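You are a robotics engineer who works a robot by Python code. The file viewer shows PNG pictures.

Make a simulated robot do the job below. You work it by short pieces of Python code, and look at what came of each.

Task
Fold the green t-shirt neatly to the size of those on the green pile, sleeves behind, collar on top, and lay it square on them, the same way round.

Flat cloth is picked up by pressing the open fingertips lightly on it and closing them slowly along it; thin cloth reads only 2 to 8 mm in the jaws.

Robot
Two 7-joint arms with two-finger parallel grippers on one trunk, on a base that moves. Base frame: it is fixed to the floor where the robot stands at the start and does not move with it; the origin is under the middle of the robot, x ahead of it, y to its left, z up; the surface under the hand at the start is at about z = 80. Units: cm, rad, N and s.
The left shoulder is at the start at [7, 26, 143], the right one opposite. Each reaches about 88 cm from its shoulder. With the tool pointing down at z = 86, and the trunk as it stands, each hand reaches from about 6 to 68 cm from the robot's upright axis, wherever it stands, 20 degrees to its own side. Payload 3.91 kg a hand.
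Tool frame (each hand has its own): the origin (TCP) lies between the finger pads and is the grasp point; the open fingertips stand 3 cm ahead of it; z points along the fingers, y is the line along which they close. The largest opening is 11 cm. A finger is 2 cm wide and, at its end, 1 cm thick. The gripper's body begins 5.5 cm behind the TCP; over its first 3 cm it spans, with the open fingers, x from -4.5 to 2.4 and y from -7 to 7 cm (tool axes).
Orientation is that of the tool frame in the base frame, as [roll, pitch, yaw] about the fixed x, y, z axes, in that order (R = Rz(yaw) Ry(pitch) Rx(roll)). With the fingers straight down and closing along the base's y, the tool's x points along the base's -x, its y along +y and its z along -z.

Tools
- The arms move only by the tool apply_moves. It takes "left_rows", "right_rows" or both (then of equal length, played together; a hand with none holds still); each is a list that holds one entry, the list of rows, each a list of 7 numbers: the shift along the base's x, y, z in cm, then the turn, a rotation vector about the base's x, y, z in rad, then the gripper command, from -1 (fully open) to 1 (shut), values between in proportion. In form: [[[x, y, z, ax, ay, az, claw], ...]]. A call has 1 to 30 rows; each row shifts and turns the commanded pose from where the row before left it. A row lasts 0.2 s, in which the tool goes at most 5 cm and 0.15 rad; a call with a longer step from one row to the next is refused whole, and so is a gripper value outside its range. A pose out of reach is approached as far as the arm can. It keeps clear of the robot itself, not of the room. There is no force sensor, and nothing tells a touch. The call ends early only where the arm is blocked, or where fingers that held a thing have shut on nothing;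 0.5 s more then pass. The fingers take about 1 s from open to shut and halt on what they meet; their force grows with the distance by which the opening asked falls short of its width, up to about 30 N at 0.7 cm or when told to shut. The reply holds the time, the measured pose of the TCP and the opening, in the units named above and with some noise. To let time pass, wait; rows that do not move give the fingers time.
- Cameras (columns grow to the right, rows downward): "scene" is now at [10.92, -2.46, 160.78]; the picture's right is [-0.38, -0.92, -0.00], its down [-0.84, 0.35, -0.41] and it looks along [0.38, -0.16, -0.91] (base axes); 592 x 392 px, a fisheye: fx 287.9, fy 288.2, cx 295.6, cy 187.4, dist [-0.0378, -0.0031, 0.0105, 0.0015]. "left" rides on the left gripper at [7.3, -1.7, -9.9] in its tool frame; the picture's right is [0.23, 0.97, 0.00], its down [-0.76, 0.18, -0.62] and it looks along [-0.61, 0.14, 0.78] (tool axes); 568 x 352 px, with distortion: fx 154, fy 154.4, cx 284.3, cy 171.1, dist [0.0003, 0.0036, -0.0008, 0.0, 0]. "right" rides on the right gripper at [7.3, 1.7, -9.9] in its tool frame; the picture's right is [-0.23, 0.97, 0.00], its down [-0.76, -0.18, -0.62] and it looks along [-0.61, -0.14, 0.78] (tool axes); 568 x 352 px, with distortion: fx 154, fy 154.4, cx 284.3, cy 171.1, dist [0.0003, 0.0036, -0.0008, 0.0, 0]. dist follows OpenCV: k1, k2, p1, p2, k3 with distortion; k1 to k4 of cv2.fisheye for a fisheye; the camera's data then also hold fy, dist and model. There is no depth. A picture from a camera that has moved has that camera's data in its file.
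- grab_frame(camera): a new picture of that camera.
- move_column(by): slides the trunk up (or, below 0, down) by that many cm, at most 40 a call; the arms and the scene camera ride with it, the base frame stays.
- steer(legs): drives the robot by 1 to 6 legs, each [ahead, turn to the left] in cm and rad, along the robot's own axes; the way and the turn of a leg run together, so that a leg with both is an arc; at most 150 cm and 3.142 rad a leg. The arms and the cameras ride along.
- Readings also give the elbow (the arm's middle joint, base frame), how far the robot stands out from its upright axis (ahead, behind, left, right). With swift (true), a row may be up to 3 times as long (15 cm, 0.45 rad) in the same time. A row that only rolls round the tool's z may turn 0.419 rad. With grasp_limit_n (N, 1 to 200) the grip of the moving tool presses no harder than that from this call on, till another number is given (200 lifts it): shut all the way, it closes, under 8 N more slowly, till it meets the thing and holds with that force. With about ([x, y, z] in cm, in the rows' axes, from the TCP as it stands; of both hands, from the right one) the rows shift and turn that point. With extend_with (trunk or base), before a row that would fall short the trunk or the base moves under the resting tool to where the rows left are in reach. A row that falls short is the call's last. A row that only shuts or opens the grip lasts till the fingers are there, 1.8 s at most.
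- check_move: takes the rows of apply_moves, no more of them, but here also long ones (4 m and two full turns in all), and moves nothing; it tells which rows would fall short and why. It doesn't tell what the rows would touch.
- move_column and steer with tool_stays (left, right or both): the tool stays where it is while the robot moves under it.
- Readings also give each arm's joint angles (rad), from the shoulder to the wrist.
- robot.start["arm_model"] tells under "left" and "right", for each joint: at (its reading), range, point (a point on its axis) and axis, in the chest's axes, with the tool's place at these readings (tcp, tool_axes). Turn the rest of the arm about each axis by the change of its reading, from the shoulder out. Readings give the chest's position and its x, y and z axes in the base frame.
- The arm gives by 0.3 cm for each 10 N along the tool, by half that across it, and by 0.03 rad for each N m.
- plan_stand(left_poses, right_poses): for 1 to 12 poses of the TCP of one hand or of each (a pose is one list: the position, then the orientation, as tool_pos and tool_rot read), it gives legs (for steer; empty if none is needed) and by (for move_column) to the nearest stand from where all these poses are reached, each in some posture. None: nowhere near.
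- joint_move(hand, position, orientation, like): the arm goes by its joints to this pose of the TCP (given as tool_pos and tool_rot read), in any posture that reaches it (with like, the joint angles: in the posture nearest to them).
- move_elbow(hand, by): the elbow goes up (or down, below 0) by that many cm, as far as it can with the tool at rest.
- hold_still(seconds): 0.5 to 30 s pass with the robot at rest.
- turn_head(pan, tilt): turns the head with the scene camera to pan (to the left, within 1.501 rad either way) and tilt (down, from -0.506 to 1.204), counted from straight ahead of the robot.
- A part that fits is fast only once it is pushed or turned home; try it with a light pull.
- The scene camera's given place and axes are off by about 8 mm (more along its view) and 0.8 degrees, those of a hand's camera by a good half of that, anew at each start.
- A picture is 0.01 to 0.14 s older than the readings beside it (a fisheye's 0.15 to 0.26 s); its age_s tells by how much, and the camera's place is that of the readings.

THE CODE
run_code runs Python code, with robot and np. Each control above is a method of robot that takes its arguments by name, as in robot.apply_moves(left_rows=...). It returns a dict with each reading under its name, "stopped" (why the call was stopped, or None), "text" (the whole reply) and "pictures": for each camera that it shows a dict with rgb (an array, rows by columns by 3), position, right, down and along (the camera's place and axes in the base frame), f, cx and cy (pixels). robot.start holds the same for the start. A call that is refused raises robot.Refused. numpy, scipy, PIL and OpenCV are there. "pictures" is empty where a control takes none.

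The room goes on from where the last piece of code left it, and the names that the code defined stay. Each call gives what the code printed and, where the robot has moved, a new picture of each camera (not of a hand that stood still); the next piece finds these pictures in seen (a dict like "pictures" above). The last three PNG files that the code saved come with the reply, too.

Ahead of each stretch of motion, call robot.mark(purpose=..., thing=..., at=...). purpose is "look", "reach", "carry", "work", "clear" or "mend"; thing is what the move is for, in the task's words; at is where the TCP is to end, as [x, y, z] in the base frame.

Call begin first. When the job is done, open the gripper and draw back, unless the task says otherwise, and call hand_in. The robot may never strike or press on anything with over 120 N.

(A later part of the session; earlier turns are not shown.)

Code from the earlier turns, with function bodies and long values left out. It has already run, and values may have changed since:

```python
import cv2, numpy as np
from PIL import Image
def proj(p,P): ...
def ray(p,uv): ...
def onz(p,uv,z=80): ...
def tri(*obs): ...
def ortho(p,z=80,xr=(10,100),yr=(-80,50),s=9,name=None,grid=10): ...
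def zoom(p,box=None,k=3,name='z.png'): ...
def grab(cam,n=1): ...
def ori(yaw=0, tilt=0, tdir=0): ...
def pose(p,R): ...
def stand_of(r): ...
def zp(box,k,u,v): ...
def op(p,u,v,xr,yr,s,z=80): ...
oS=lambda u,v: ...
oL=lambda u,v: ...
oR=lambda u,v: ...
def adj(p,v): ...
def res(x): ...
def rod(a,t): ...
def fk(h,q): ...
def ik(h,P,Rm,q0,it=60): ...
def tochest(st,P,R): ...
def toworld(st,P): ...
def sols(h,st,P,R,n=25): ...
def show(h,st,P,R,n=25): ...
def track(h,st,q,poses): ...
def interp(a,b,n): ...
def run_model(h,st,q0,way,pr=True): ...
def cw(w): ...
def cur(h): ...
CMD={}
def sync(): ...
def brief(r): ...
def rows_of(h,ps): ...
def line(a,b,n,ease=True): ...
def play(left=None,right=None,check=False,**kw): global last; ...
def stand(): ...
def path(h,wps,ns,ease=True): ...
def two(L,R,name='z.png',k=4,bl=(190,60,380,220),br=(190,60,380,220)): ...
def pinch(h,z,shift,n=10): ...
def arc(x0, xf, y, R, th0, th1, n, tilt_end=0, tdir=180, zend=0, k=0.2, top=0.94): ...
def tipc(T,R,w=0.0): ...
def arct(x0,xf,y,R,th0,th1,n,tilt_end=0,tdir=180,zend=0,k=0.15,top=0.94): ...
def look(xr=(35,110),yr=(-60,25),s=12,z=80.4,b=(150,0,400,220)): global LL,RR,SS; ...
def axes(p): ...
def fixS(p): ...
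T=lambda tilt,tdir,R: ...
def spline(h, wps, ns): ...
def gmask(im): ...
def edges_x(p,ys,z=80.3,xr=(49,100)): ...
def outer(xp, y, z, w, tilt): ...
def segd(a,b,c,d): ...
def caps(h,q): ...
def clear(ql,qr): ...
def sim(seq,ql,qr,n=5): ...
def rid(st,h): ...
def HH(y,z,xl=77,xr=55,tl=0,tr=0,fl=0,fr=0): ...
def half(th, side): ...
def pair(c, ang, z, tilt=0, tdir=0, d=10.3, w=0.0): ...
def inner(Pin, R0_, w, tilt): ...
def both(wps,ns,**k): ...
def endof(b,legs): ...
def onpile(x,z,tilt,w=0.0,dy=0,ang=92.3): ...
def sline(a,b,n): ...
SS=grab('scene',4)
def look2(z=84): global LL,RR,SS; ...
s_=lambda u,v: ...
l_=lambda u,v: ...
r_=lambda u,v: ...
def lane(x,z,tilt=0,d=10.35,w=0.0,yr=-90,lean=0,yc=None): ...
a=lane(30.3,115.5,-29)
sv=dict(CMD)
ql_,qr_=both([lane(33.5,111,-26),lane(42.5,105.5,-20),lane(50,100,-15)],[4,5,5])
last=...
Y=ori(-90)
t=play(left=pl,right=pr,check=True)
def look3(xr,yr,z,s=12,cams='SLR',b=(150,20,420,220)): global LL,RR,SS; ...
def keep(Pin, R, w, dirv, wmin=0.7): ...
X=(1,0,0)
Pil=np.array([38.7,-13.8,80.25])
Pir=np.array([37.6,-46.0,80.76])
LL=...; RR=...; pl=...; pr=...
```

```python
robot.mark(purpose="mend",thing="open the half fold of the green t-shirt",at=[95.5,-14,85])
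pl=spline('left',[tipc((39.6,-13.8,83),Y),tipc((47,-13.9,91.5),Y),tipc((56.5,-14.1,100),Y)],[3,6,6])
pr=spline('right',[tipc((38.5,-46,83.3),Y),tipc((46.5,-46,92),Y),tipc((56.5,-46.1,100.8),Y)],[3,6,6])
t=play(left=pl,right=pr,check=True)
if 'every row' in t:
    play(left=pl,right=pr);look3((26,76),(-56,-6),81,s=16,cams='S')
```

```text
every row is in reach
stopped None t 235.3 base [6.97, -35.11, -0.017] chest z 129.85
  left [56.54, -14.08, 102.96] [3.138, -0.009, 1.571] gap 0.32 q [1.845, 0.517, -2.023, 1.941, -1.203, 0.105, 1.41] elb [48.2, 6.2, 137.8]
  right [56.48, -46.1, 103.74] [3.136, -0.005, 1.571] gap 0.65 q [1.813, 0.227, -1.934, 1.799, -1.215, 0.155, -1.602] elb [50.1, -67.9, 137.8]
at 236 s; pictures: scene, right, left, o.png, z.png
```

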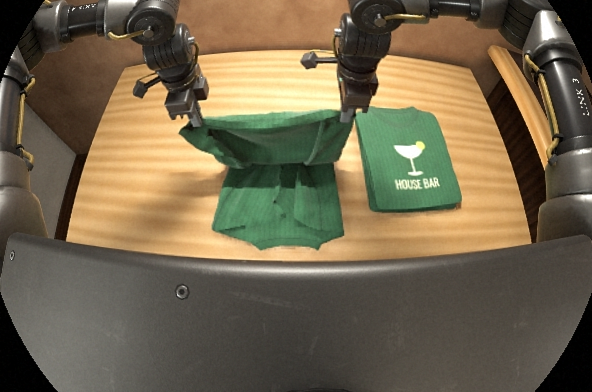

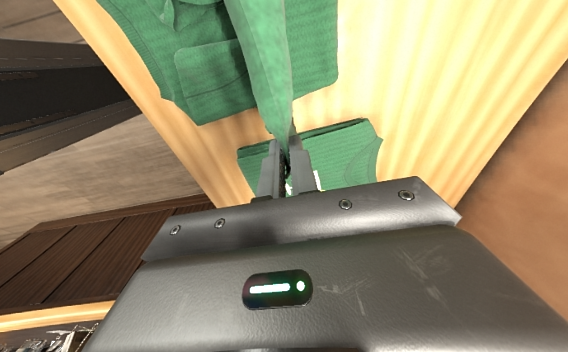

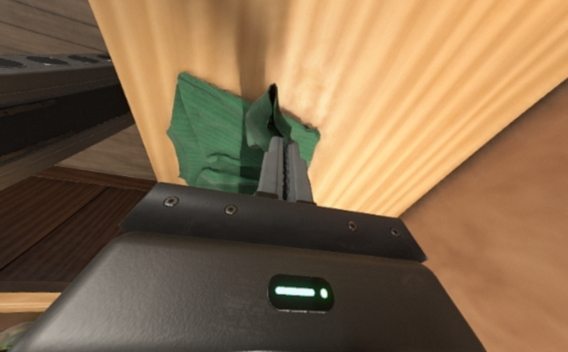

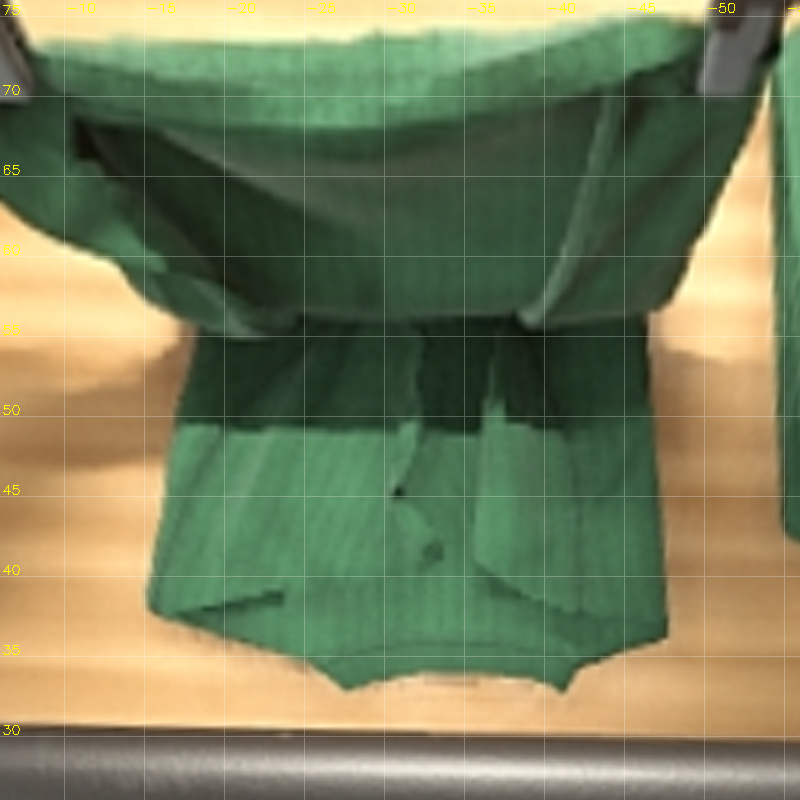

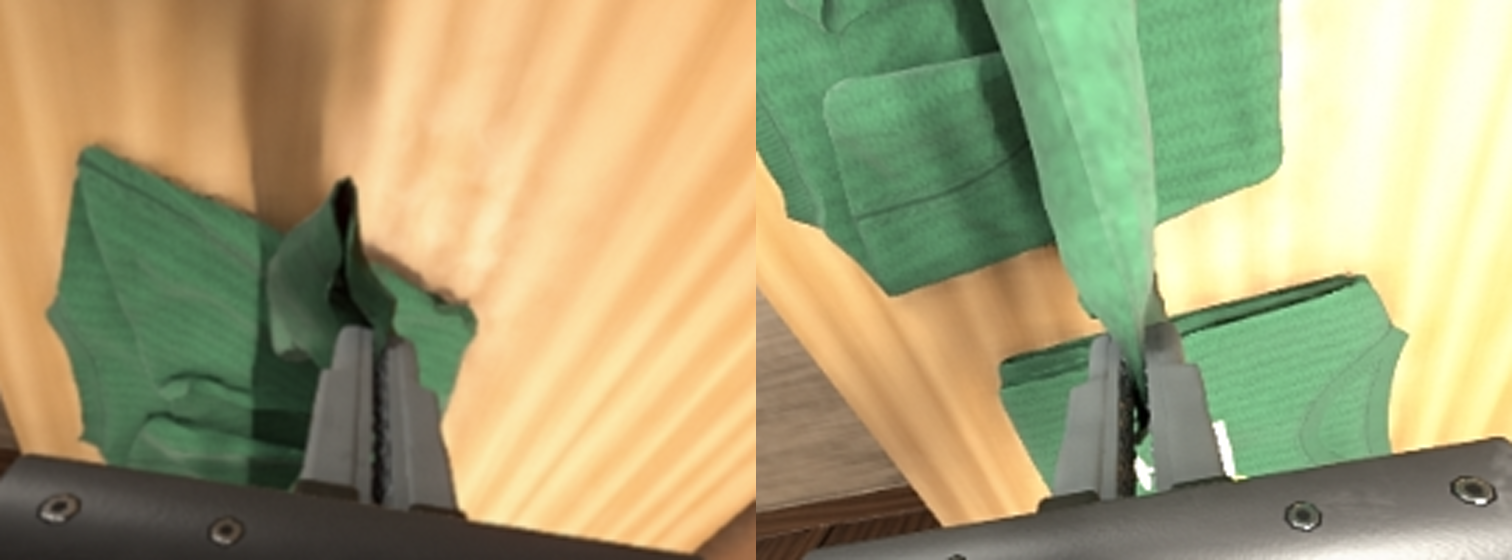

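```python
Sk=SS;Lk=LL;Rk=RR
robot.mark(purpose="mend",thing="open the half fold of the green t-shirt",at=[95.5,-14,85])
last=robot.steer(legs=[[17,0.012]]);brief(last);sync()
pl=spline('left',[tipc((83,-14.0,95),T(8,0,Y)),tipc((91.5,-14.0,87),T(15,0,Y)),tipc((95.6,-14.0,82),T(20,0,Y))],[6,6,4])
pr=spline('right',[tipc((83.5,-45.9,95.6),T(8,0,Y)),tipc((92.2,-45.8,87.3),T(15,0,Y)),tipc((96.6,-45.8,82),T(20,0,Y))],[6,6,4])
t=play(left=pl,right=pr,check=True)
```

```text
stopped None t 238.4 base [23.49, -35.57, -0.005] chest z 129.85
  left [72.97, -13.68, 103.03] [3.135, -0.009, 1.585] gap 0.32 q [1.845, 0.518, -2.023, 1.943, -1.203, 0.105, 1.41] elb [64.5, 6.5, 137.8]
  right [73.35, -45.69, 103.78] [3.135, -0.005, 1.585] gap 0.65 q [1.812, 0.227, -1.934, 1.799, -1.215, 0.155, -1.602] elb [67.3, -67.5, 137.8]
every row is in reach
at 239 s; pictures: scene, right, left
```

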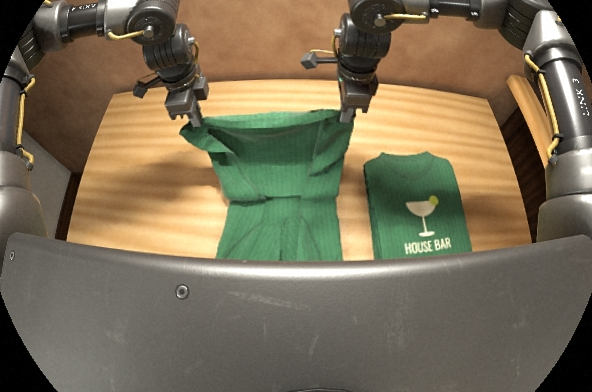

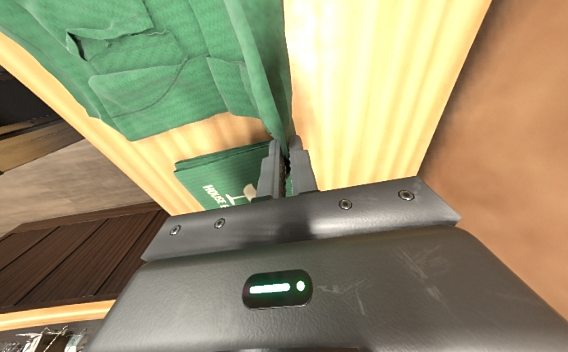

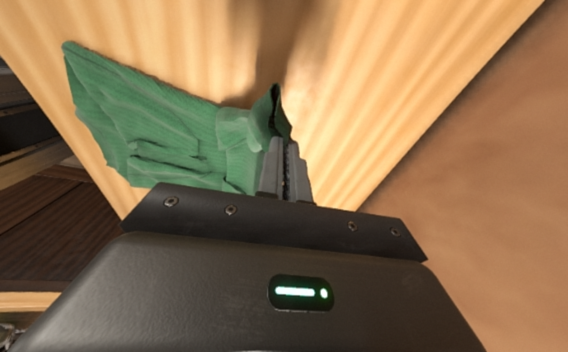

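```python
play(left=pl,right=pr)
if not last['stopped']:
    pl=spline('left',[tipc((98.4,-14,82.7),T(22,0,Y),4),tipc((99.5,-14.5,85.5),T(26,0,Y),4),tipc((95,-16,90),T(20,0,Y),4)],[5,3,4])
    pr=spline('right',[tipc((99.4,-45.8,82.7),T(24,0,Y),4),tipc((100.2,-45.5,85.5),T(28,0,Y),4),tipc((95,-45,90),T(22,0,Y),4)],[5,3,4])
    t=play(left=pl,right=pr,check=True)
    if 'every row' in t: play(left=pl,right=pr)
    look3((44,106),(-58,-4),80.6,s=14,cams='S');two(LL,RR,k=1.9,bl=(0,0,400,230),br=(0,0,400,230))
```

```text
stopped None t 243.8 base [23.48, -35.57, -0.005] chest z 129.83
  left [94.72, -13.92, 84.76] [2.793, 0.004, 1.571] gap 0.32 q [1.405, 0.211, -2.164, 0.88, -0.724, -0.005, 0.833] elb [67.8, -4.4, 121.9]
  right [95.74, -45.89, 84.74] [2.794, 0.002, 1.571] gap 0.65 q [1.34, -0.148, -2.3, 0.482, -0.761, 0.192, -2.217] elb [66.4, -54.0, 119.3]
every row is in reach
stopped None t 247.3 base [23.48, -35.57, -0.005] chest z 129.92
  left [94.12, -15.95, 92.76] [2.793, 0.002, 1.571] gap 4.1 q [1.553, 0.26, -2.08, 1.098, -0.881, -0.065, 0.916] elb [68.3, -2.7, 127.8]
  right [94.06, -45.04, 92.62] [2.756, 0.004, 1.573] gap 4.09 q [1.436, 0.056, -1.817, 0.901, -1.035, -0.244, -2.306] elb [68.2, -60.9, 124.1]
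at 247 s; pictures: scene, right, left, o.png, z.png
```

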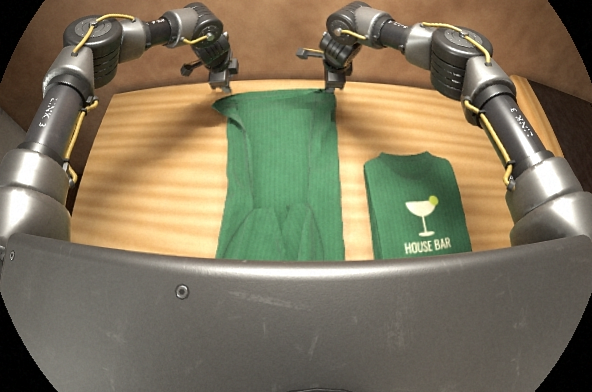

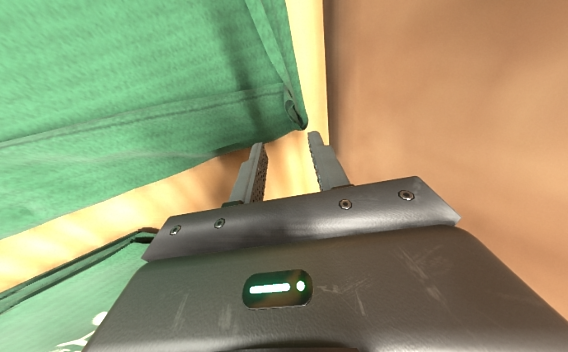

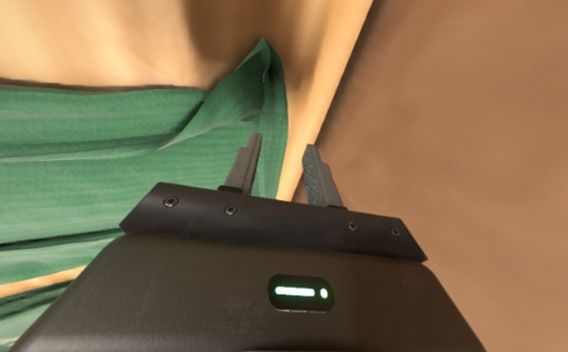

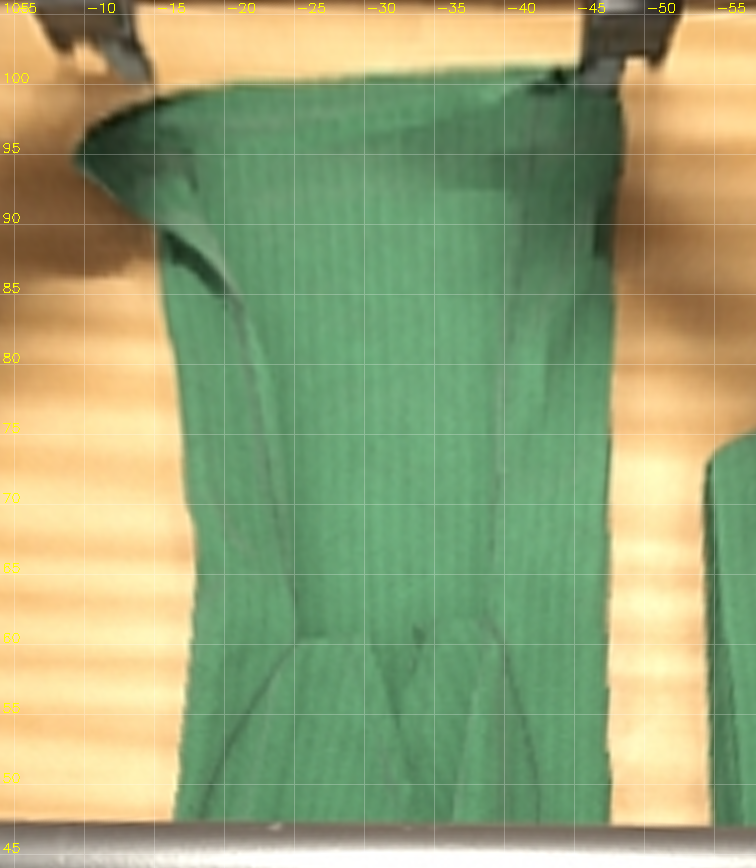

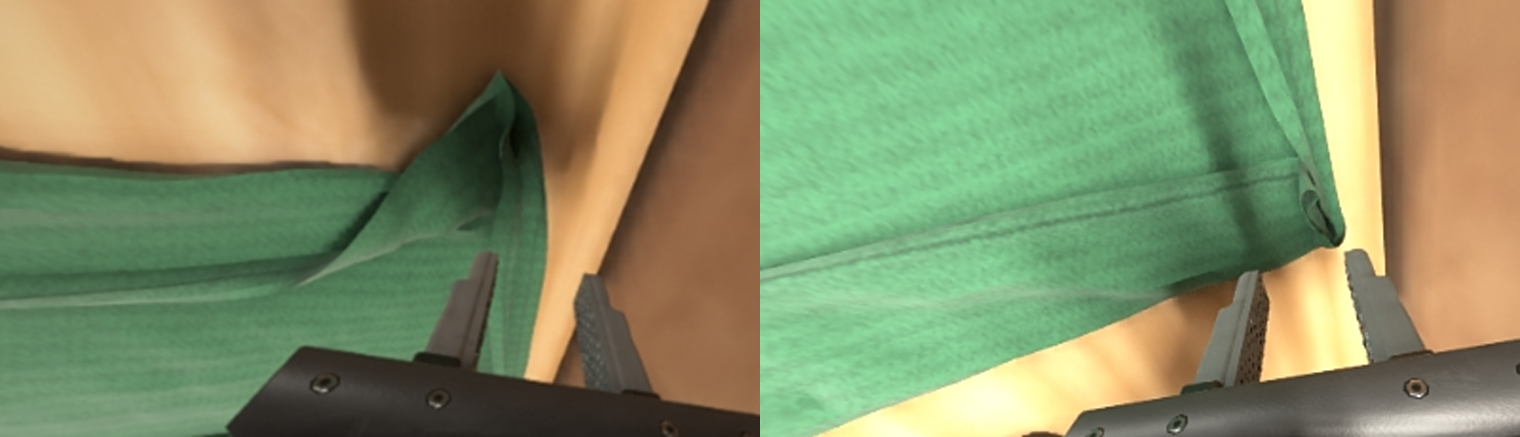

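```python
a=ortho(LL,z=80.6,xr=(70,106),yr=(-32,-4),s=22,grid=5);b=ortho(RR,z=80.6,xr=(70,106),yr=(-54,-30),s=22,grid=5)
Image.fromarray(np.hstack([a,b])).save('o.png')
zoom(RR,(180,0,340,160),6,'z.png')
a=ortho(Lk,z=80.8,xr=(30,62),yr=(-50,-12),s=16,grid=5);b=ortho(Rk,z=80.8,xr=(30,62),yr=(-52,-26),s=16,grid=5);c=ortho(fixS(Sk),z=80.8,xr=(30,62),yr=(-50,-12),s=16,grid=5)
Image.fromarray(np.hstack([c,a,b])).save('o2.png')
```

```text
at 247 s; pictures: o.png, z.png, o2.png
```

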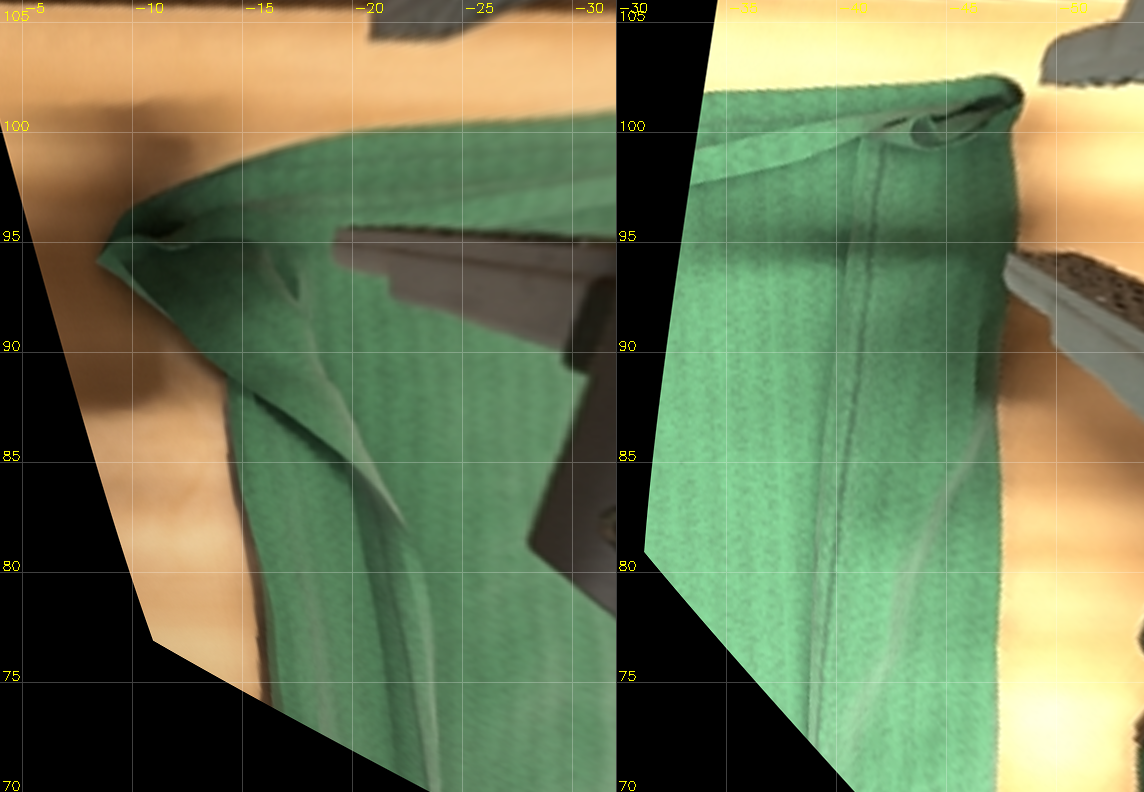

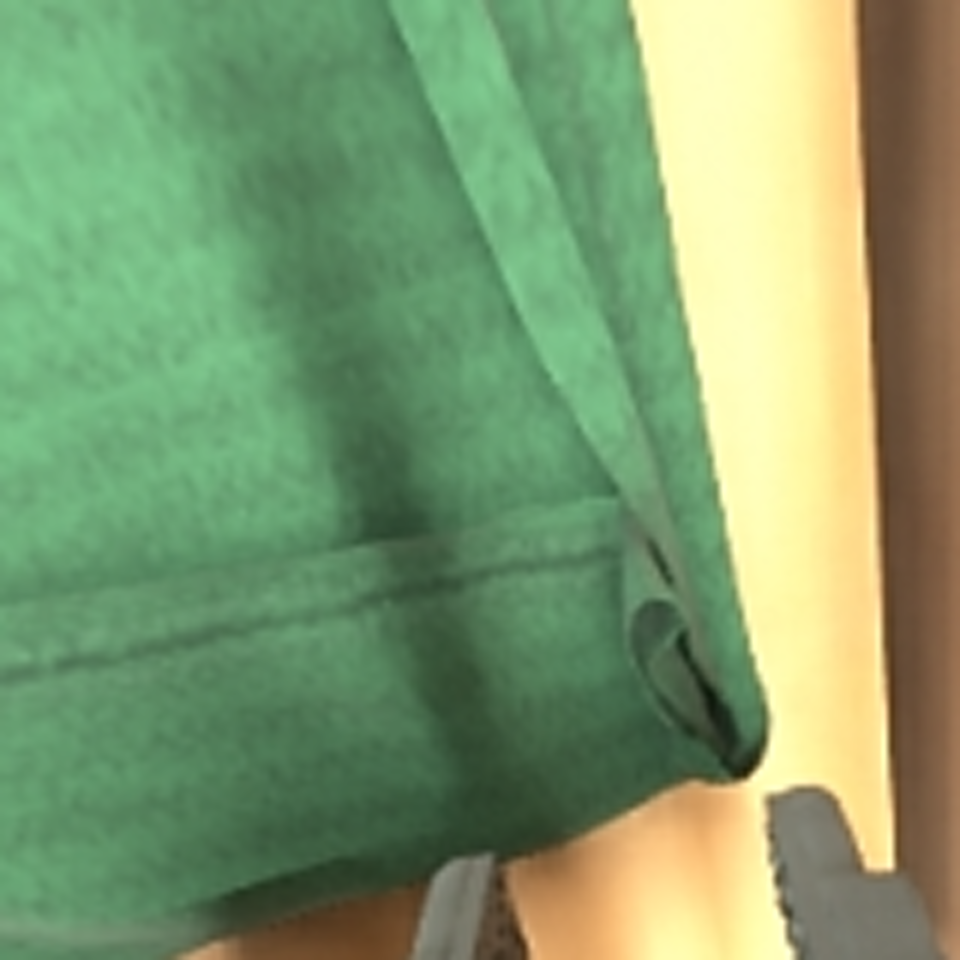

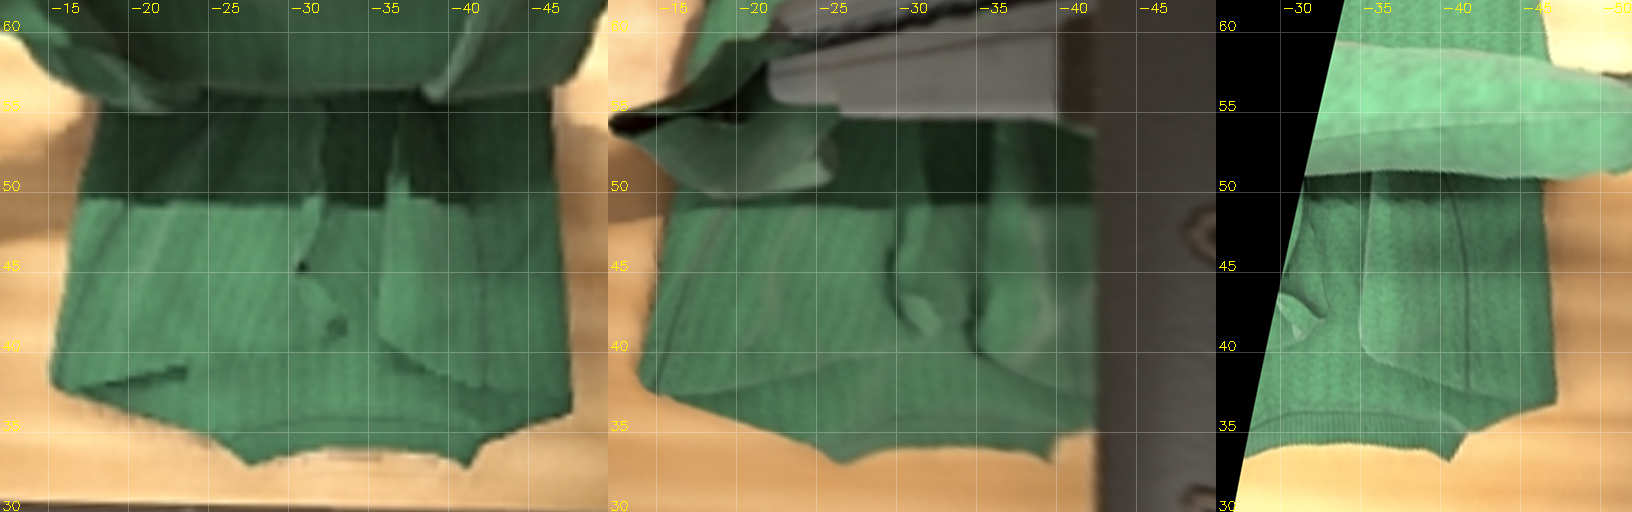

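```python
robot.mark(purpose="mend",thing="left hem corner and left sleeve tip of the green t-shirt",at=[93,-10.5,88])
last=robot.move_column(by=-7,tool_stays='both');sync()
H=ori(180)
pl=spline('left',[tipc((93.6,-12.5,88),T(16,0,ori(-135)),4.6),tipc((93.8,-10.3,85),T(13,0,H),5)],[10,10])
pr=spline('right',[tipc((65,-39,91),T(3,0,ori(-135)),4.5),tipc((42.5,-31.5,86),T(-15,0,H),5)],[10,10])
t=play(left=pl,right=pr,check=True)
if 'every row' in t:
    play(left=pl,right=pr)
    LL=grab('left',3);RR=grab('right',3);two(LL,RR,k=2.8,bl=(150,20,420,220),br=(150,20,420,220))
    a=ortho(LL,z=80.4,xr=(84,104),yr=(-24,-4),s=28,grid=2);b=ortho(RR,z=80.8,xr=(34,54),yr=(-42,-20),s=28,grid=2)
    Image.fromarray(np.hstack([a,b])).save('o.png')
```

```text
every row is in reach
stopped None t 253.5 base [23.48, -35.57, -0.005] chest z 123.23
  left [93.17, -10.32, 87.88] [-3.138, -0.23, 0.0] gap 5.0 q [1.637, 0.311, -2.211, 1.086, -0.885, 0.155, -0.681] elb [67.9, -0.6, 123.8]
  right [43.24, -31.48, 88.91] [-3.142, 0.264, -0.005] gap 4.99 q [1.52, -0.3, -1.885, 2.142, -1.145, -0.026, 0.831] elb [65.9, -47.8, 120.5]
at 254 s; pictures: scene, right, left, z.png, o.png
```

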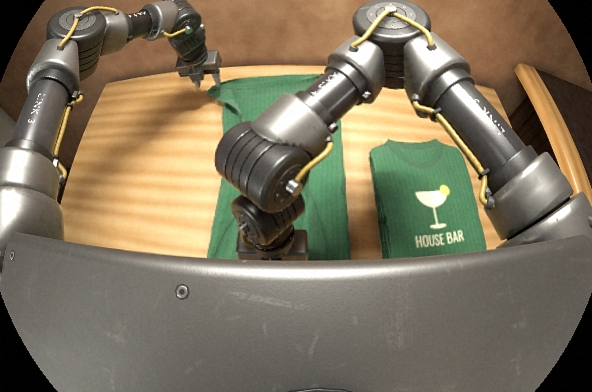

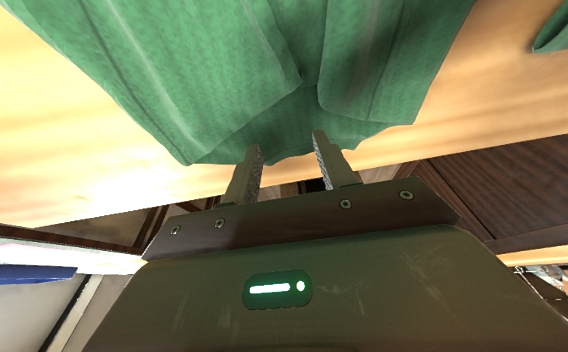

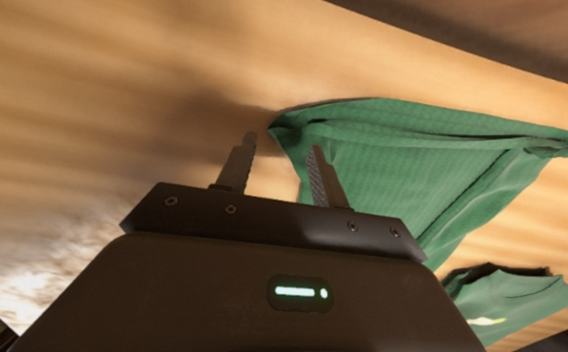

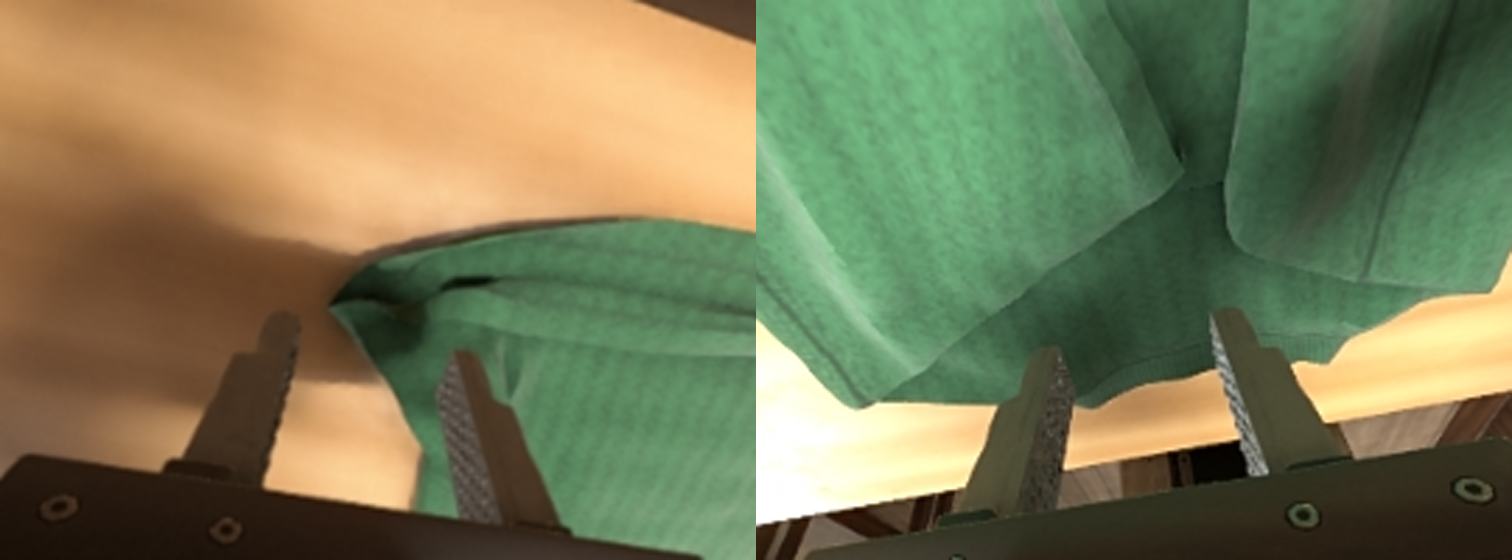

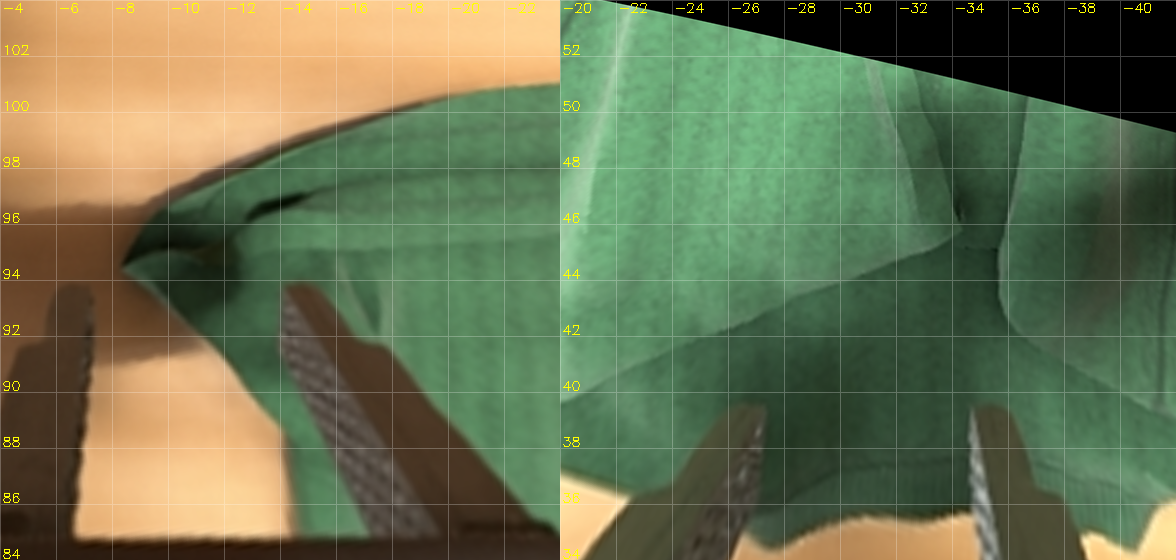

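```python
robot.mark(purpose="mend",thing="pinch the left hem corner and left sleeve tip of the green t-shirt",at=[93.6,-12,83.3])
Gl=T(13,0,H);Gr=T(-8,0,H)
Pil=np.array([94.3,-12.4,80.33]);Pir=np.array([46.8,-29.7,80.54])
NY=(0,-1,0);PY=(0,1,0)
pl=spline('left',[keep(Pil+[0,0,2.2],Gl,4.7,NY),keep(Pil,Gl,4.7,NY)],[5,4]);pr=spline('right',[keep(Pir+[0,0,2.2],Gr,4.8,PY),keep(Pir,Gr,4.8,PY)],[5,4])
t=play(left=pl,right=pr,check=True)
if 'every row' in t:
    play(left=pl,right=pr);LL=grab('left',2);RR=grab('right',2);two(LL,RR,name='z0.png')
    ws=list(np.linspace(1,0,12)[1:])+[0,0]
    pl=[keep(Pil,Gl,4.7*s,NY,0.4) for s in ws];pr=[keep(Pir,Gr,4.8*s,PY,0.4) for s in ws]
    if not last['stopped']: play(left=pl,right=pr)
    LL=grab('left',2);RR=grab('right',2);two(LL,RR)
```

```text
every row is in reach
stopped None t 256.2 base [23.48, -35.57, -0.005] chest z 122.93
  left [93.6, -10.06, 83.36] [3.14, -0.23, 0.002] gap 4.72 q [1.531, 0.286, -2.178, 0.958, -0.859, 0.141, -0.754] elb [68.0, -1.6, 119.7]
  right [47.15, -32.07, 83.53] [3.14, 0.136, -0.005] gap 4.81 q [1.461, -0.295, -2.012, 2.039, -1.155, -0.173, 0.719] elb [65.8, -48.2, 117.7]
stopped None t 264.2 base [23.48, -35.57, -0.005] chest z 122.93
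  left [93.58, -12.14, 83.37] [3.14, -0.234, 0.002] gap 0.29 q [1.527, 0.253, -2.164, 0.956, -0.871, 0.126, -0.73] elb [68.2, -2.8, 119.6]
  right [47.16, -29.93, 83.57] [3.14, 0.136, -0.005] gap 0.74 q [1.457, -0.339, -1.997, 1.972, -1.161, -0.145, 0.703] elb [65.2, -46.6, 117.7]
at 264 s; pictures: scene, right, left, z0.png, z.png
```

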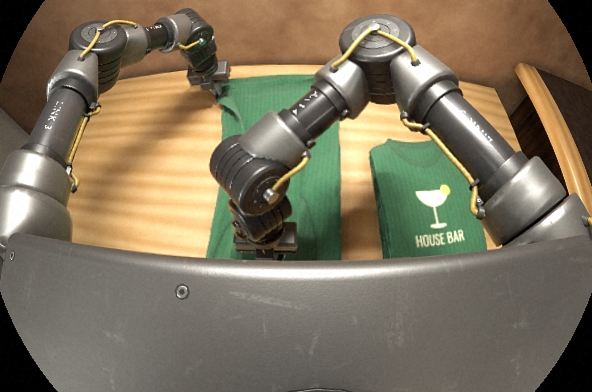

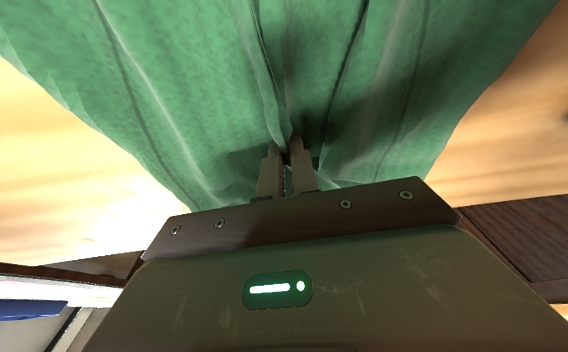

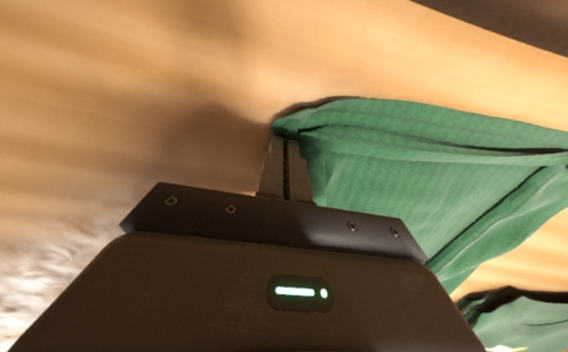

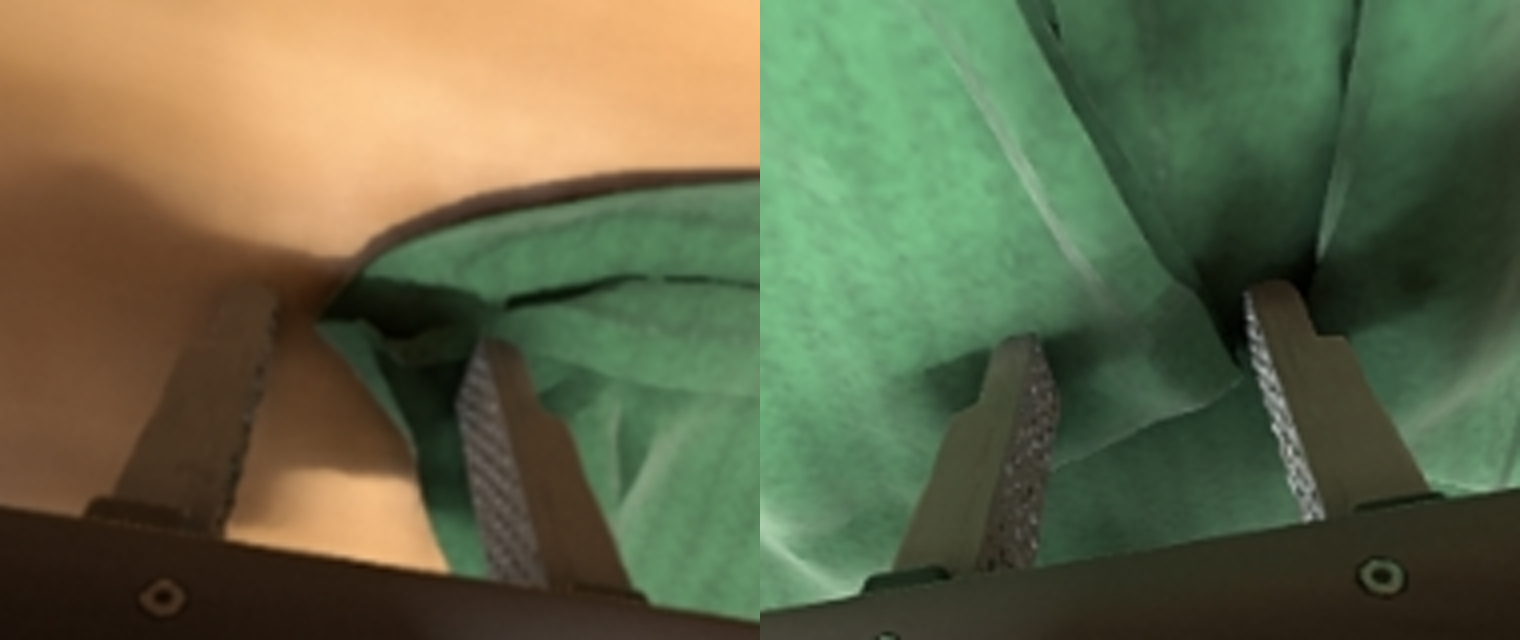

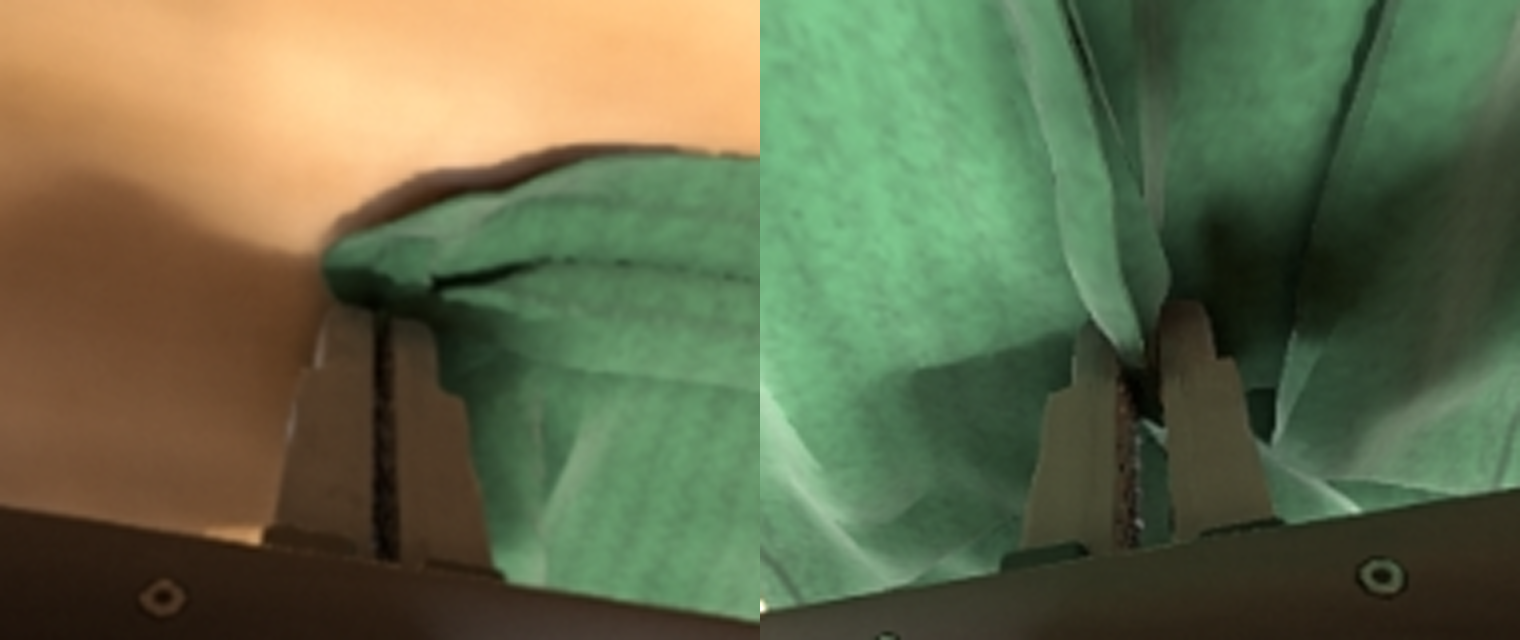

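```python
robot.mark(purpose="mend",thing="free the body of the green t-shirt from the sleeve pinch",at=[47.2,-32.1,83.5])
pr=[keep(Pir,Gr,4.9*s,PY,0.7) for s in np.linspace(0.2,1,7)]
play(right=pr)
SS=grab('scene',3);RR=grab('right',3);zoom(RR,(150,0,450,220),4,'z.png');ortho(fixS(SS),z=80.6,xr=(44,106),yr=(-58,-4),s=12,grid=5,name='o.png');
```

```text
stopped None t 265.9 base [23.48, -35.57, -0.005] chest z 122.86
  left [93.57, -12.13, 83.37] [3.14, -0.234, 0.002] gap 0.29 q [1.529, 0.253, -2.164, 0.958, -0.873, 0.126, -0.73] elb [68.2, -2.8, 119.6]
  right [47.17, -32.12, 83.54] [-3.138, 0.136, -0.005] gap 4.91 q [1.471, -0.295, -2.019, 2.046, -1.138, -0.175, 0.721] elb [65.9, -48.2, 118.0]
at 266 s; pictures: scene, right, z.png, o.png
```

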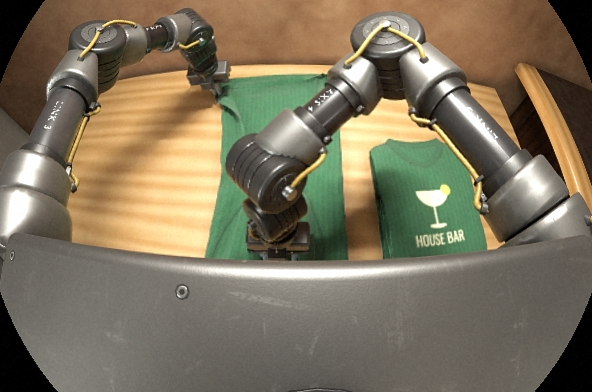

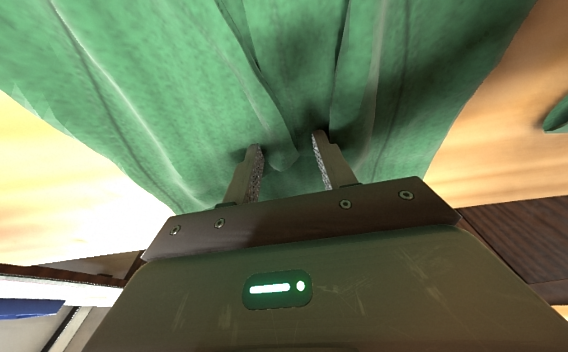

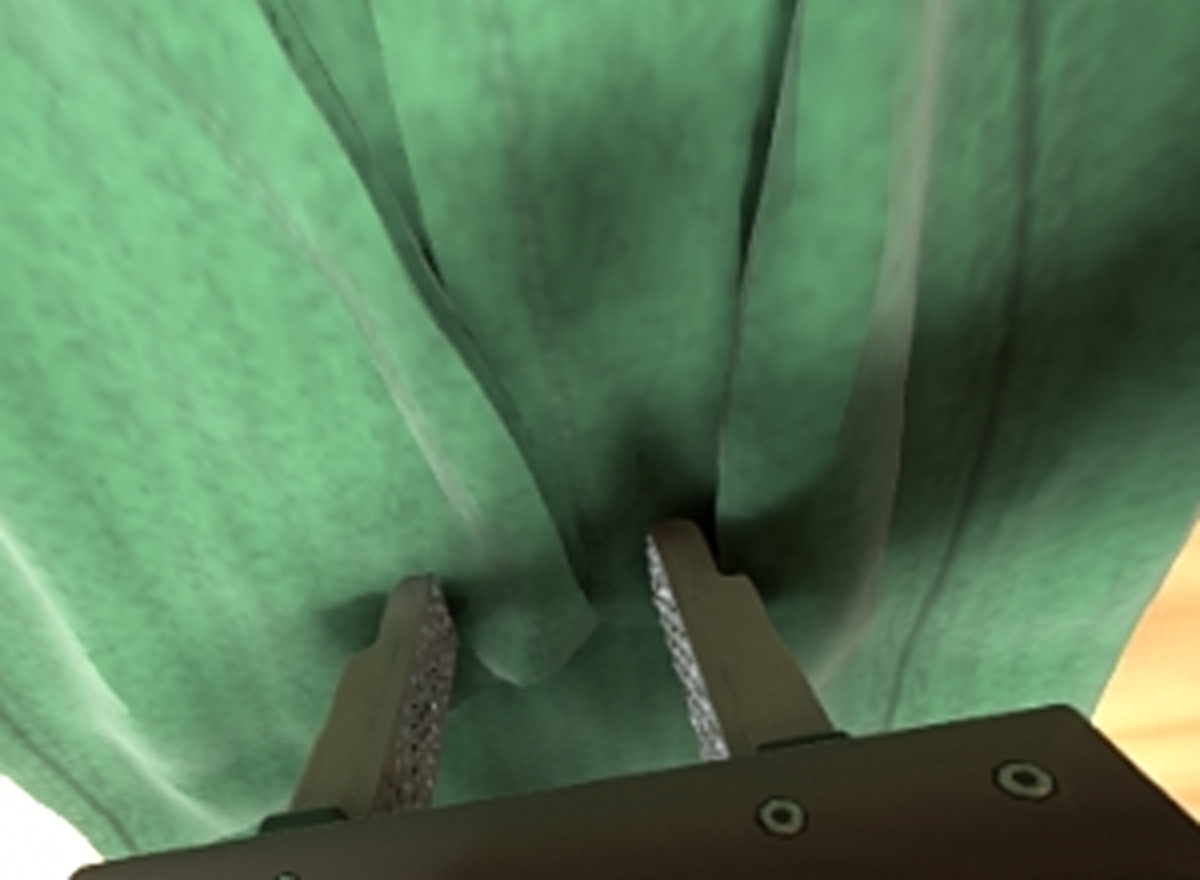

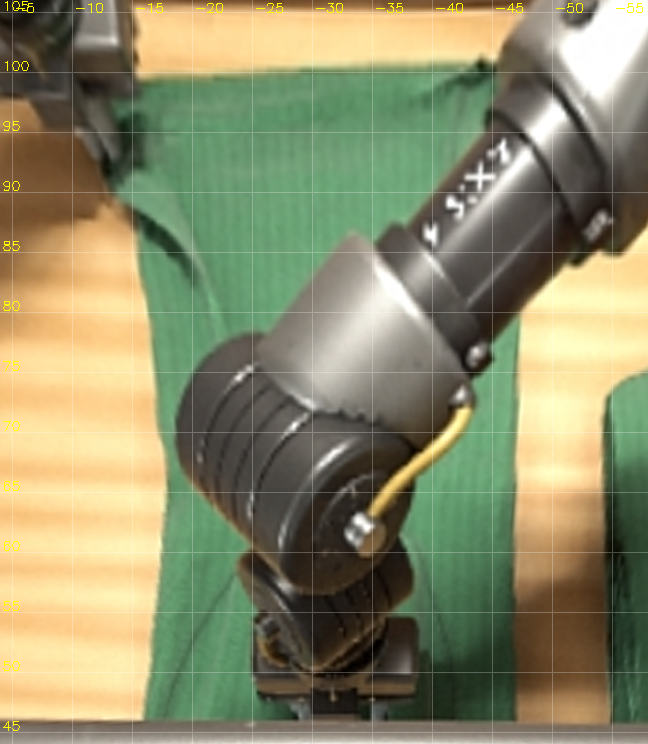

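```python
robot.mark(purpose="mend",thing="pinch the left sleeve tip of the green t-shirt",at=[47.2,-29.9,84])
Pir2=Pir+[0,0,0.45]
pr=[keep(Pir2,Gr,4.9,PY)]*2+[keep(Pir2,Gr,4.9*s,PY,0.4) for s in list(np.linspace(1,0,9)[1:])+[0,0]]
play(right=pr)
SS=grab('scene',3);RR=grab('right',3);zoom(RR,(150,0,450,220),4,'z.png');ortho(fixS(SS),z=80.6,xr=(44,106),yr=(-58,-4),s=12,grid=5,name='o.png');
```

```text
stopped None t 268.5 base [23.48, -35.57, -0.005] chest z 122.85
  left [93.58, -12.14, 83.37] [3.14, -0.234, 0.002] gap 0.29 q [1.529, 0.253, -2.164, 0.958, -0.873, 0.126, -0.73] elb [68.2, -2.8, 119.6]
  right [47.15, -29.91, 83.94] [-3.142, 0.134, -0.005] gap 0.4 q [1.477, -0.342, -1.997, 1.983, -1.15, -0.136, 0.716] elb [65.2, -46.5, 118.3]
at 269 s; pictures: scene, right, z.png, o.png
```

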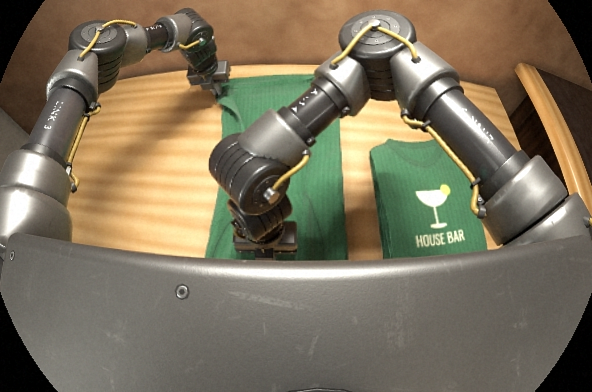

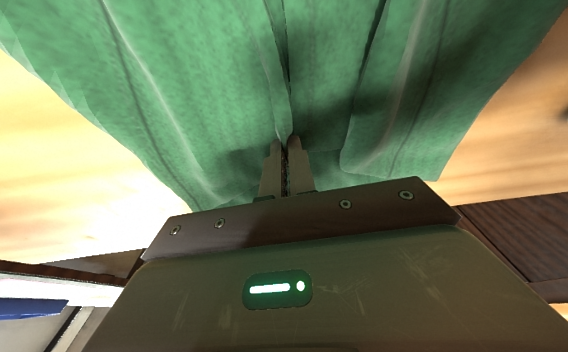

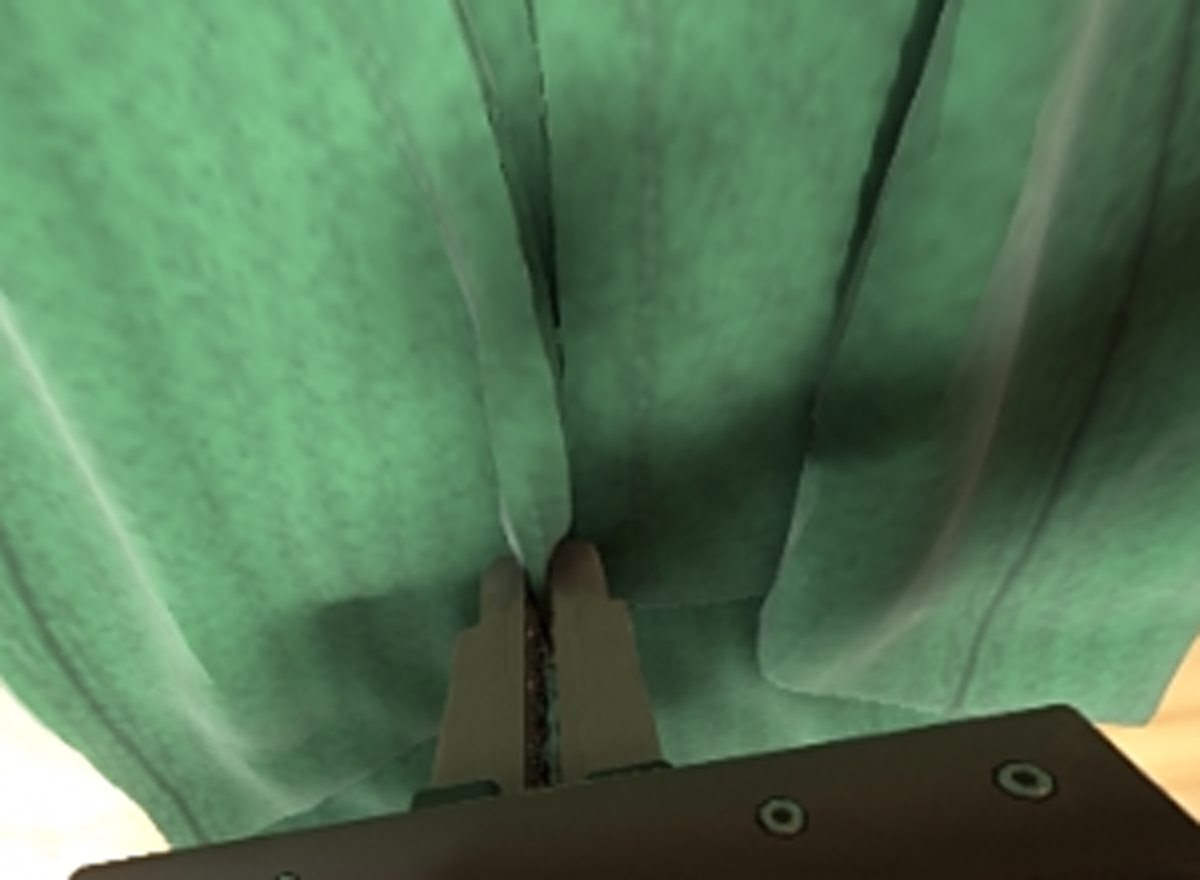

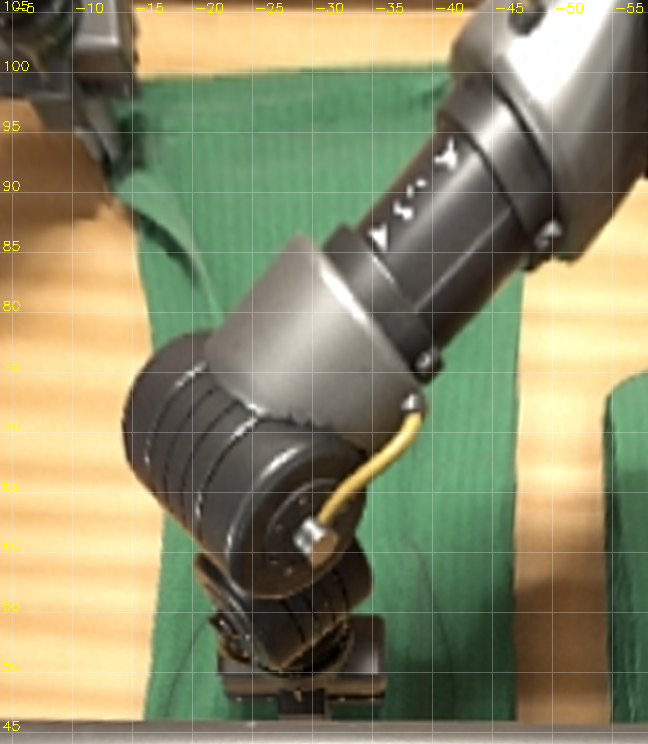

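```python
robot.mark(purpose="mend",thing="refold the left side of the green t-shirt",at=[98.5,-28,84.5])
pl=spline('left',[tipc((94.6,-13.6,83.5),T(16,0,ori(182))),tipc((97,-20,87.3),T(25,0,ori(190))),tipc((99.3,-25.5,85.3),T(33,0,ori(197))),tipc((100.2,-27.8,82.3),T(36,0,ori(200)))],[4,6,5,4])
pr=spline('right',[tipc((46.9,-29.9,84),T(-7,0,H)),tipc((48.6,-33.5,86.5),T(-4,0,ori(184))),tipc((50.3,-38.3,85.3),T(-1,0,ori(188))),tipc((50.8,-40.2,83),ori(190))],[4,6,5,4])
t=play(left=pl,right=pr,check=True)
if 'every row' in t:
    play(left=pl,right=pr);look3((44,106),(-58,-4),80.6,s=12,cams='S');two(LL,RR,k=1.9,bl=(80,0,480,230),br=(80,0,480,230))
```

```text
every row is in reach
stopped None t 272.9 base [23.48, -35.57, -0.005] chest z 122.78
  left [98.37, -27.72, 84.65] [2.897, -0.592, 0.422] gap 0.29 q [1.436, 0.019, -2.023, 0.89, -0.752, -0.346, -0.311] elb [68.39, -11.9, 116.4]
  right [50.74, -40.14, 85.97] [3.14, -0.002, 0.168] gap 0.38 q [1.564, -0.145, -2.046, 2.3, -1.213, -0.316, 0.644] elb [67.8, -53.7, 121.1]
at 273 s; pictures: scene, right, left, o.png, z.png
```

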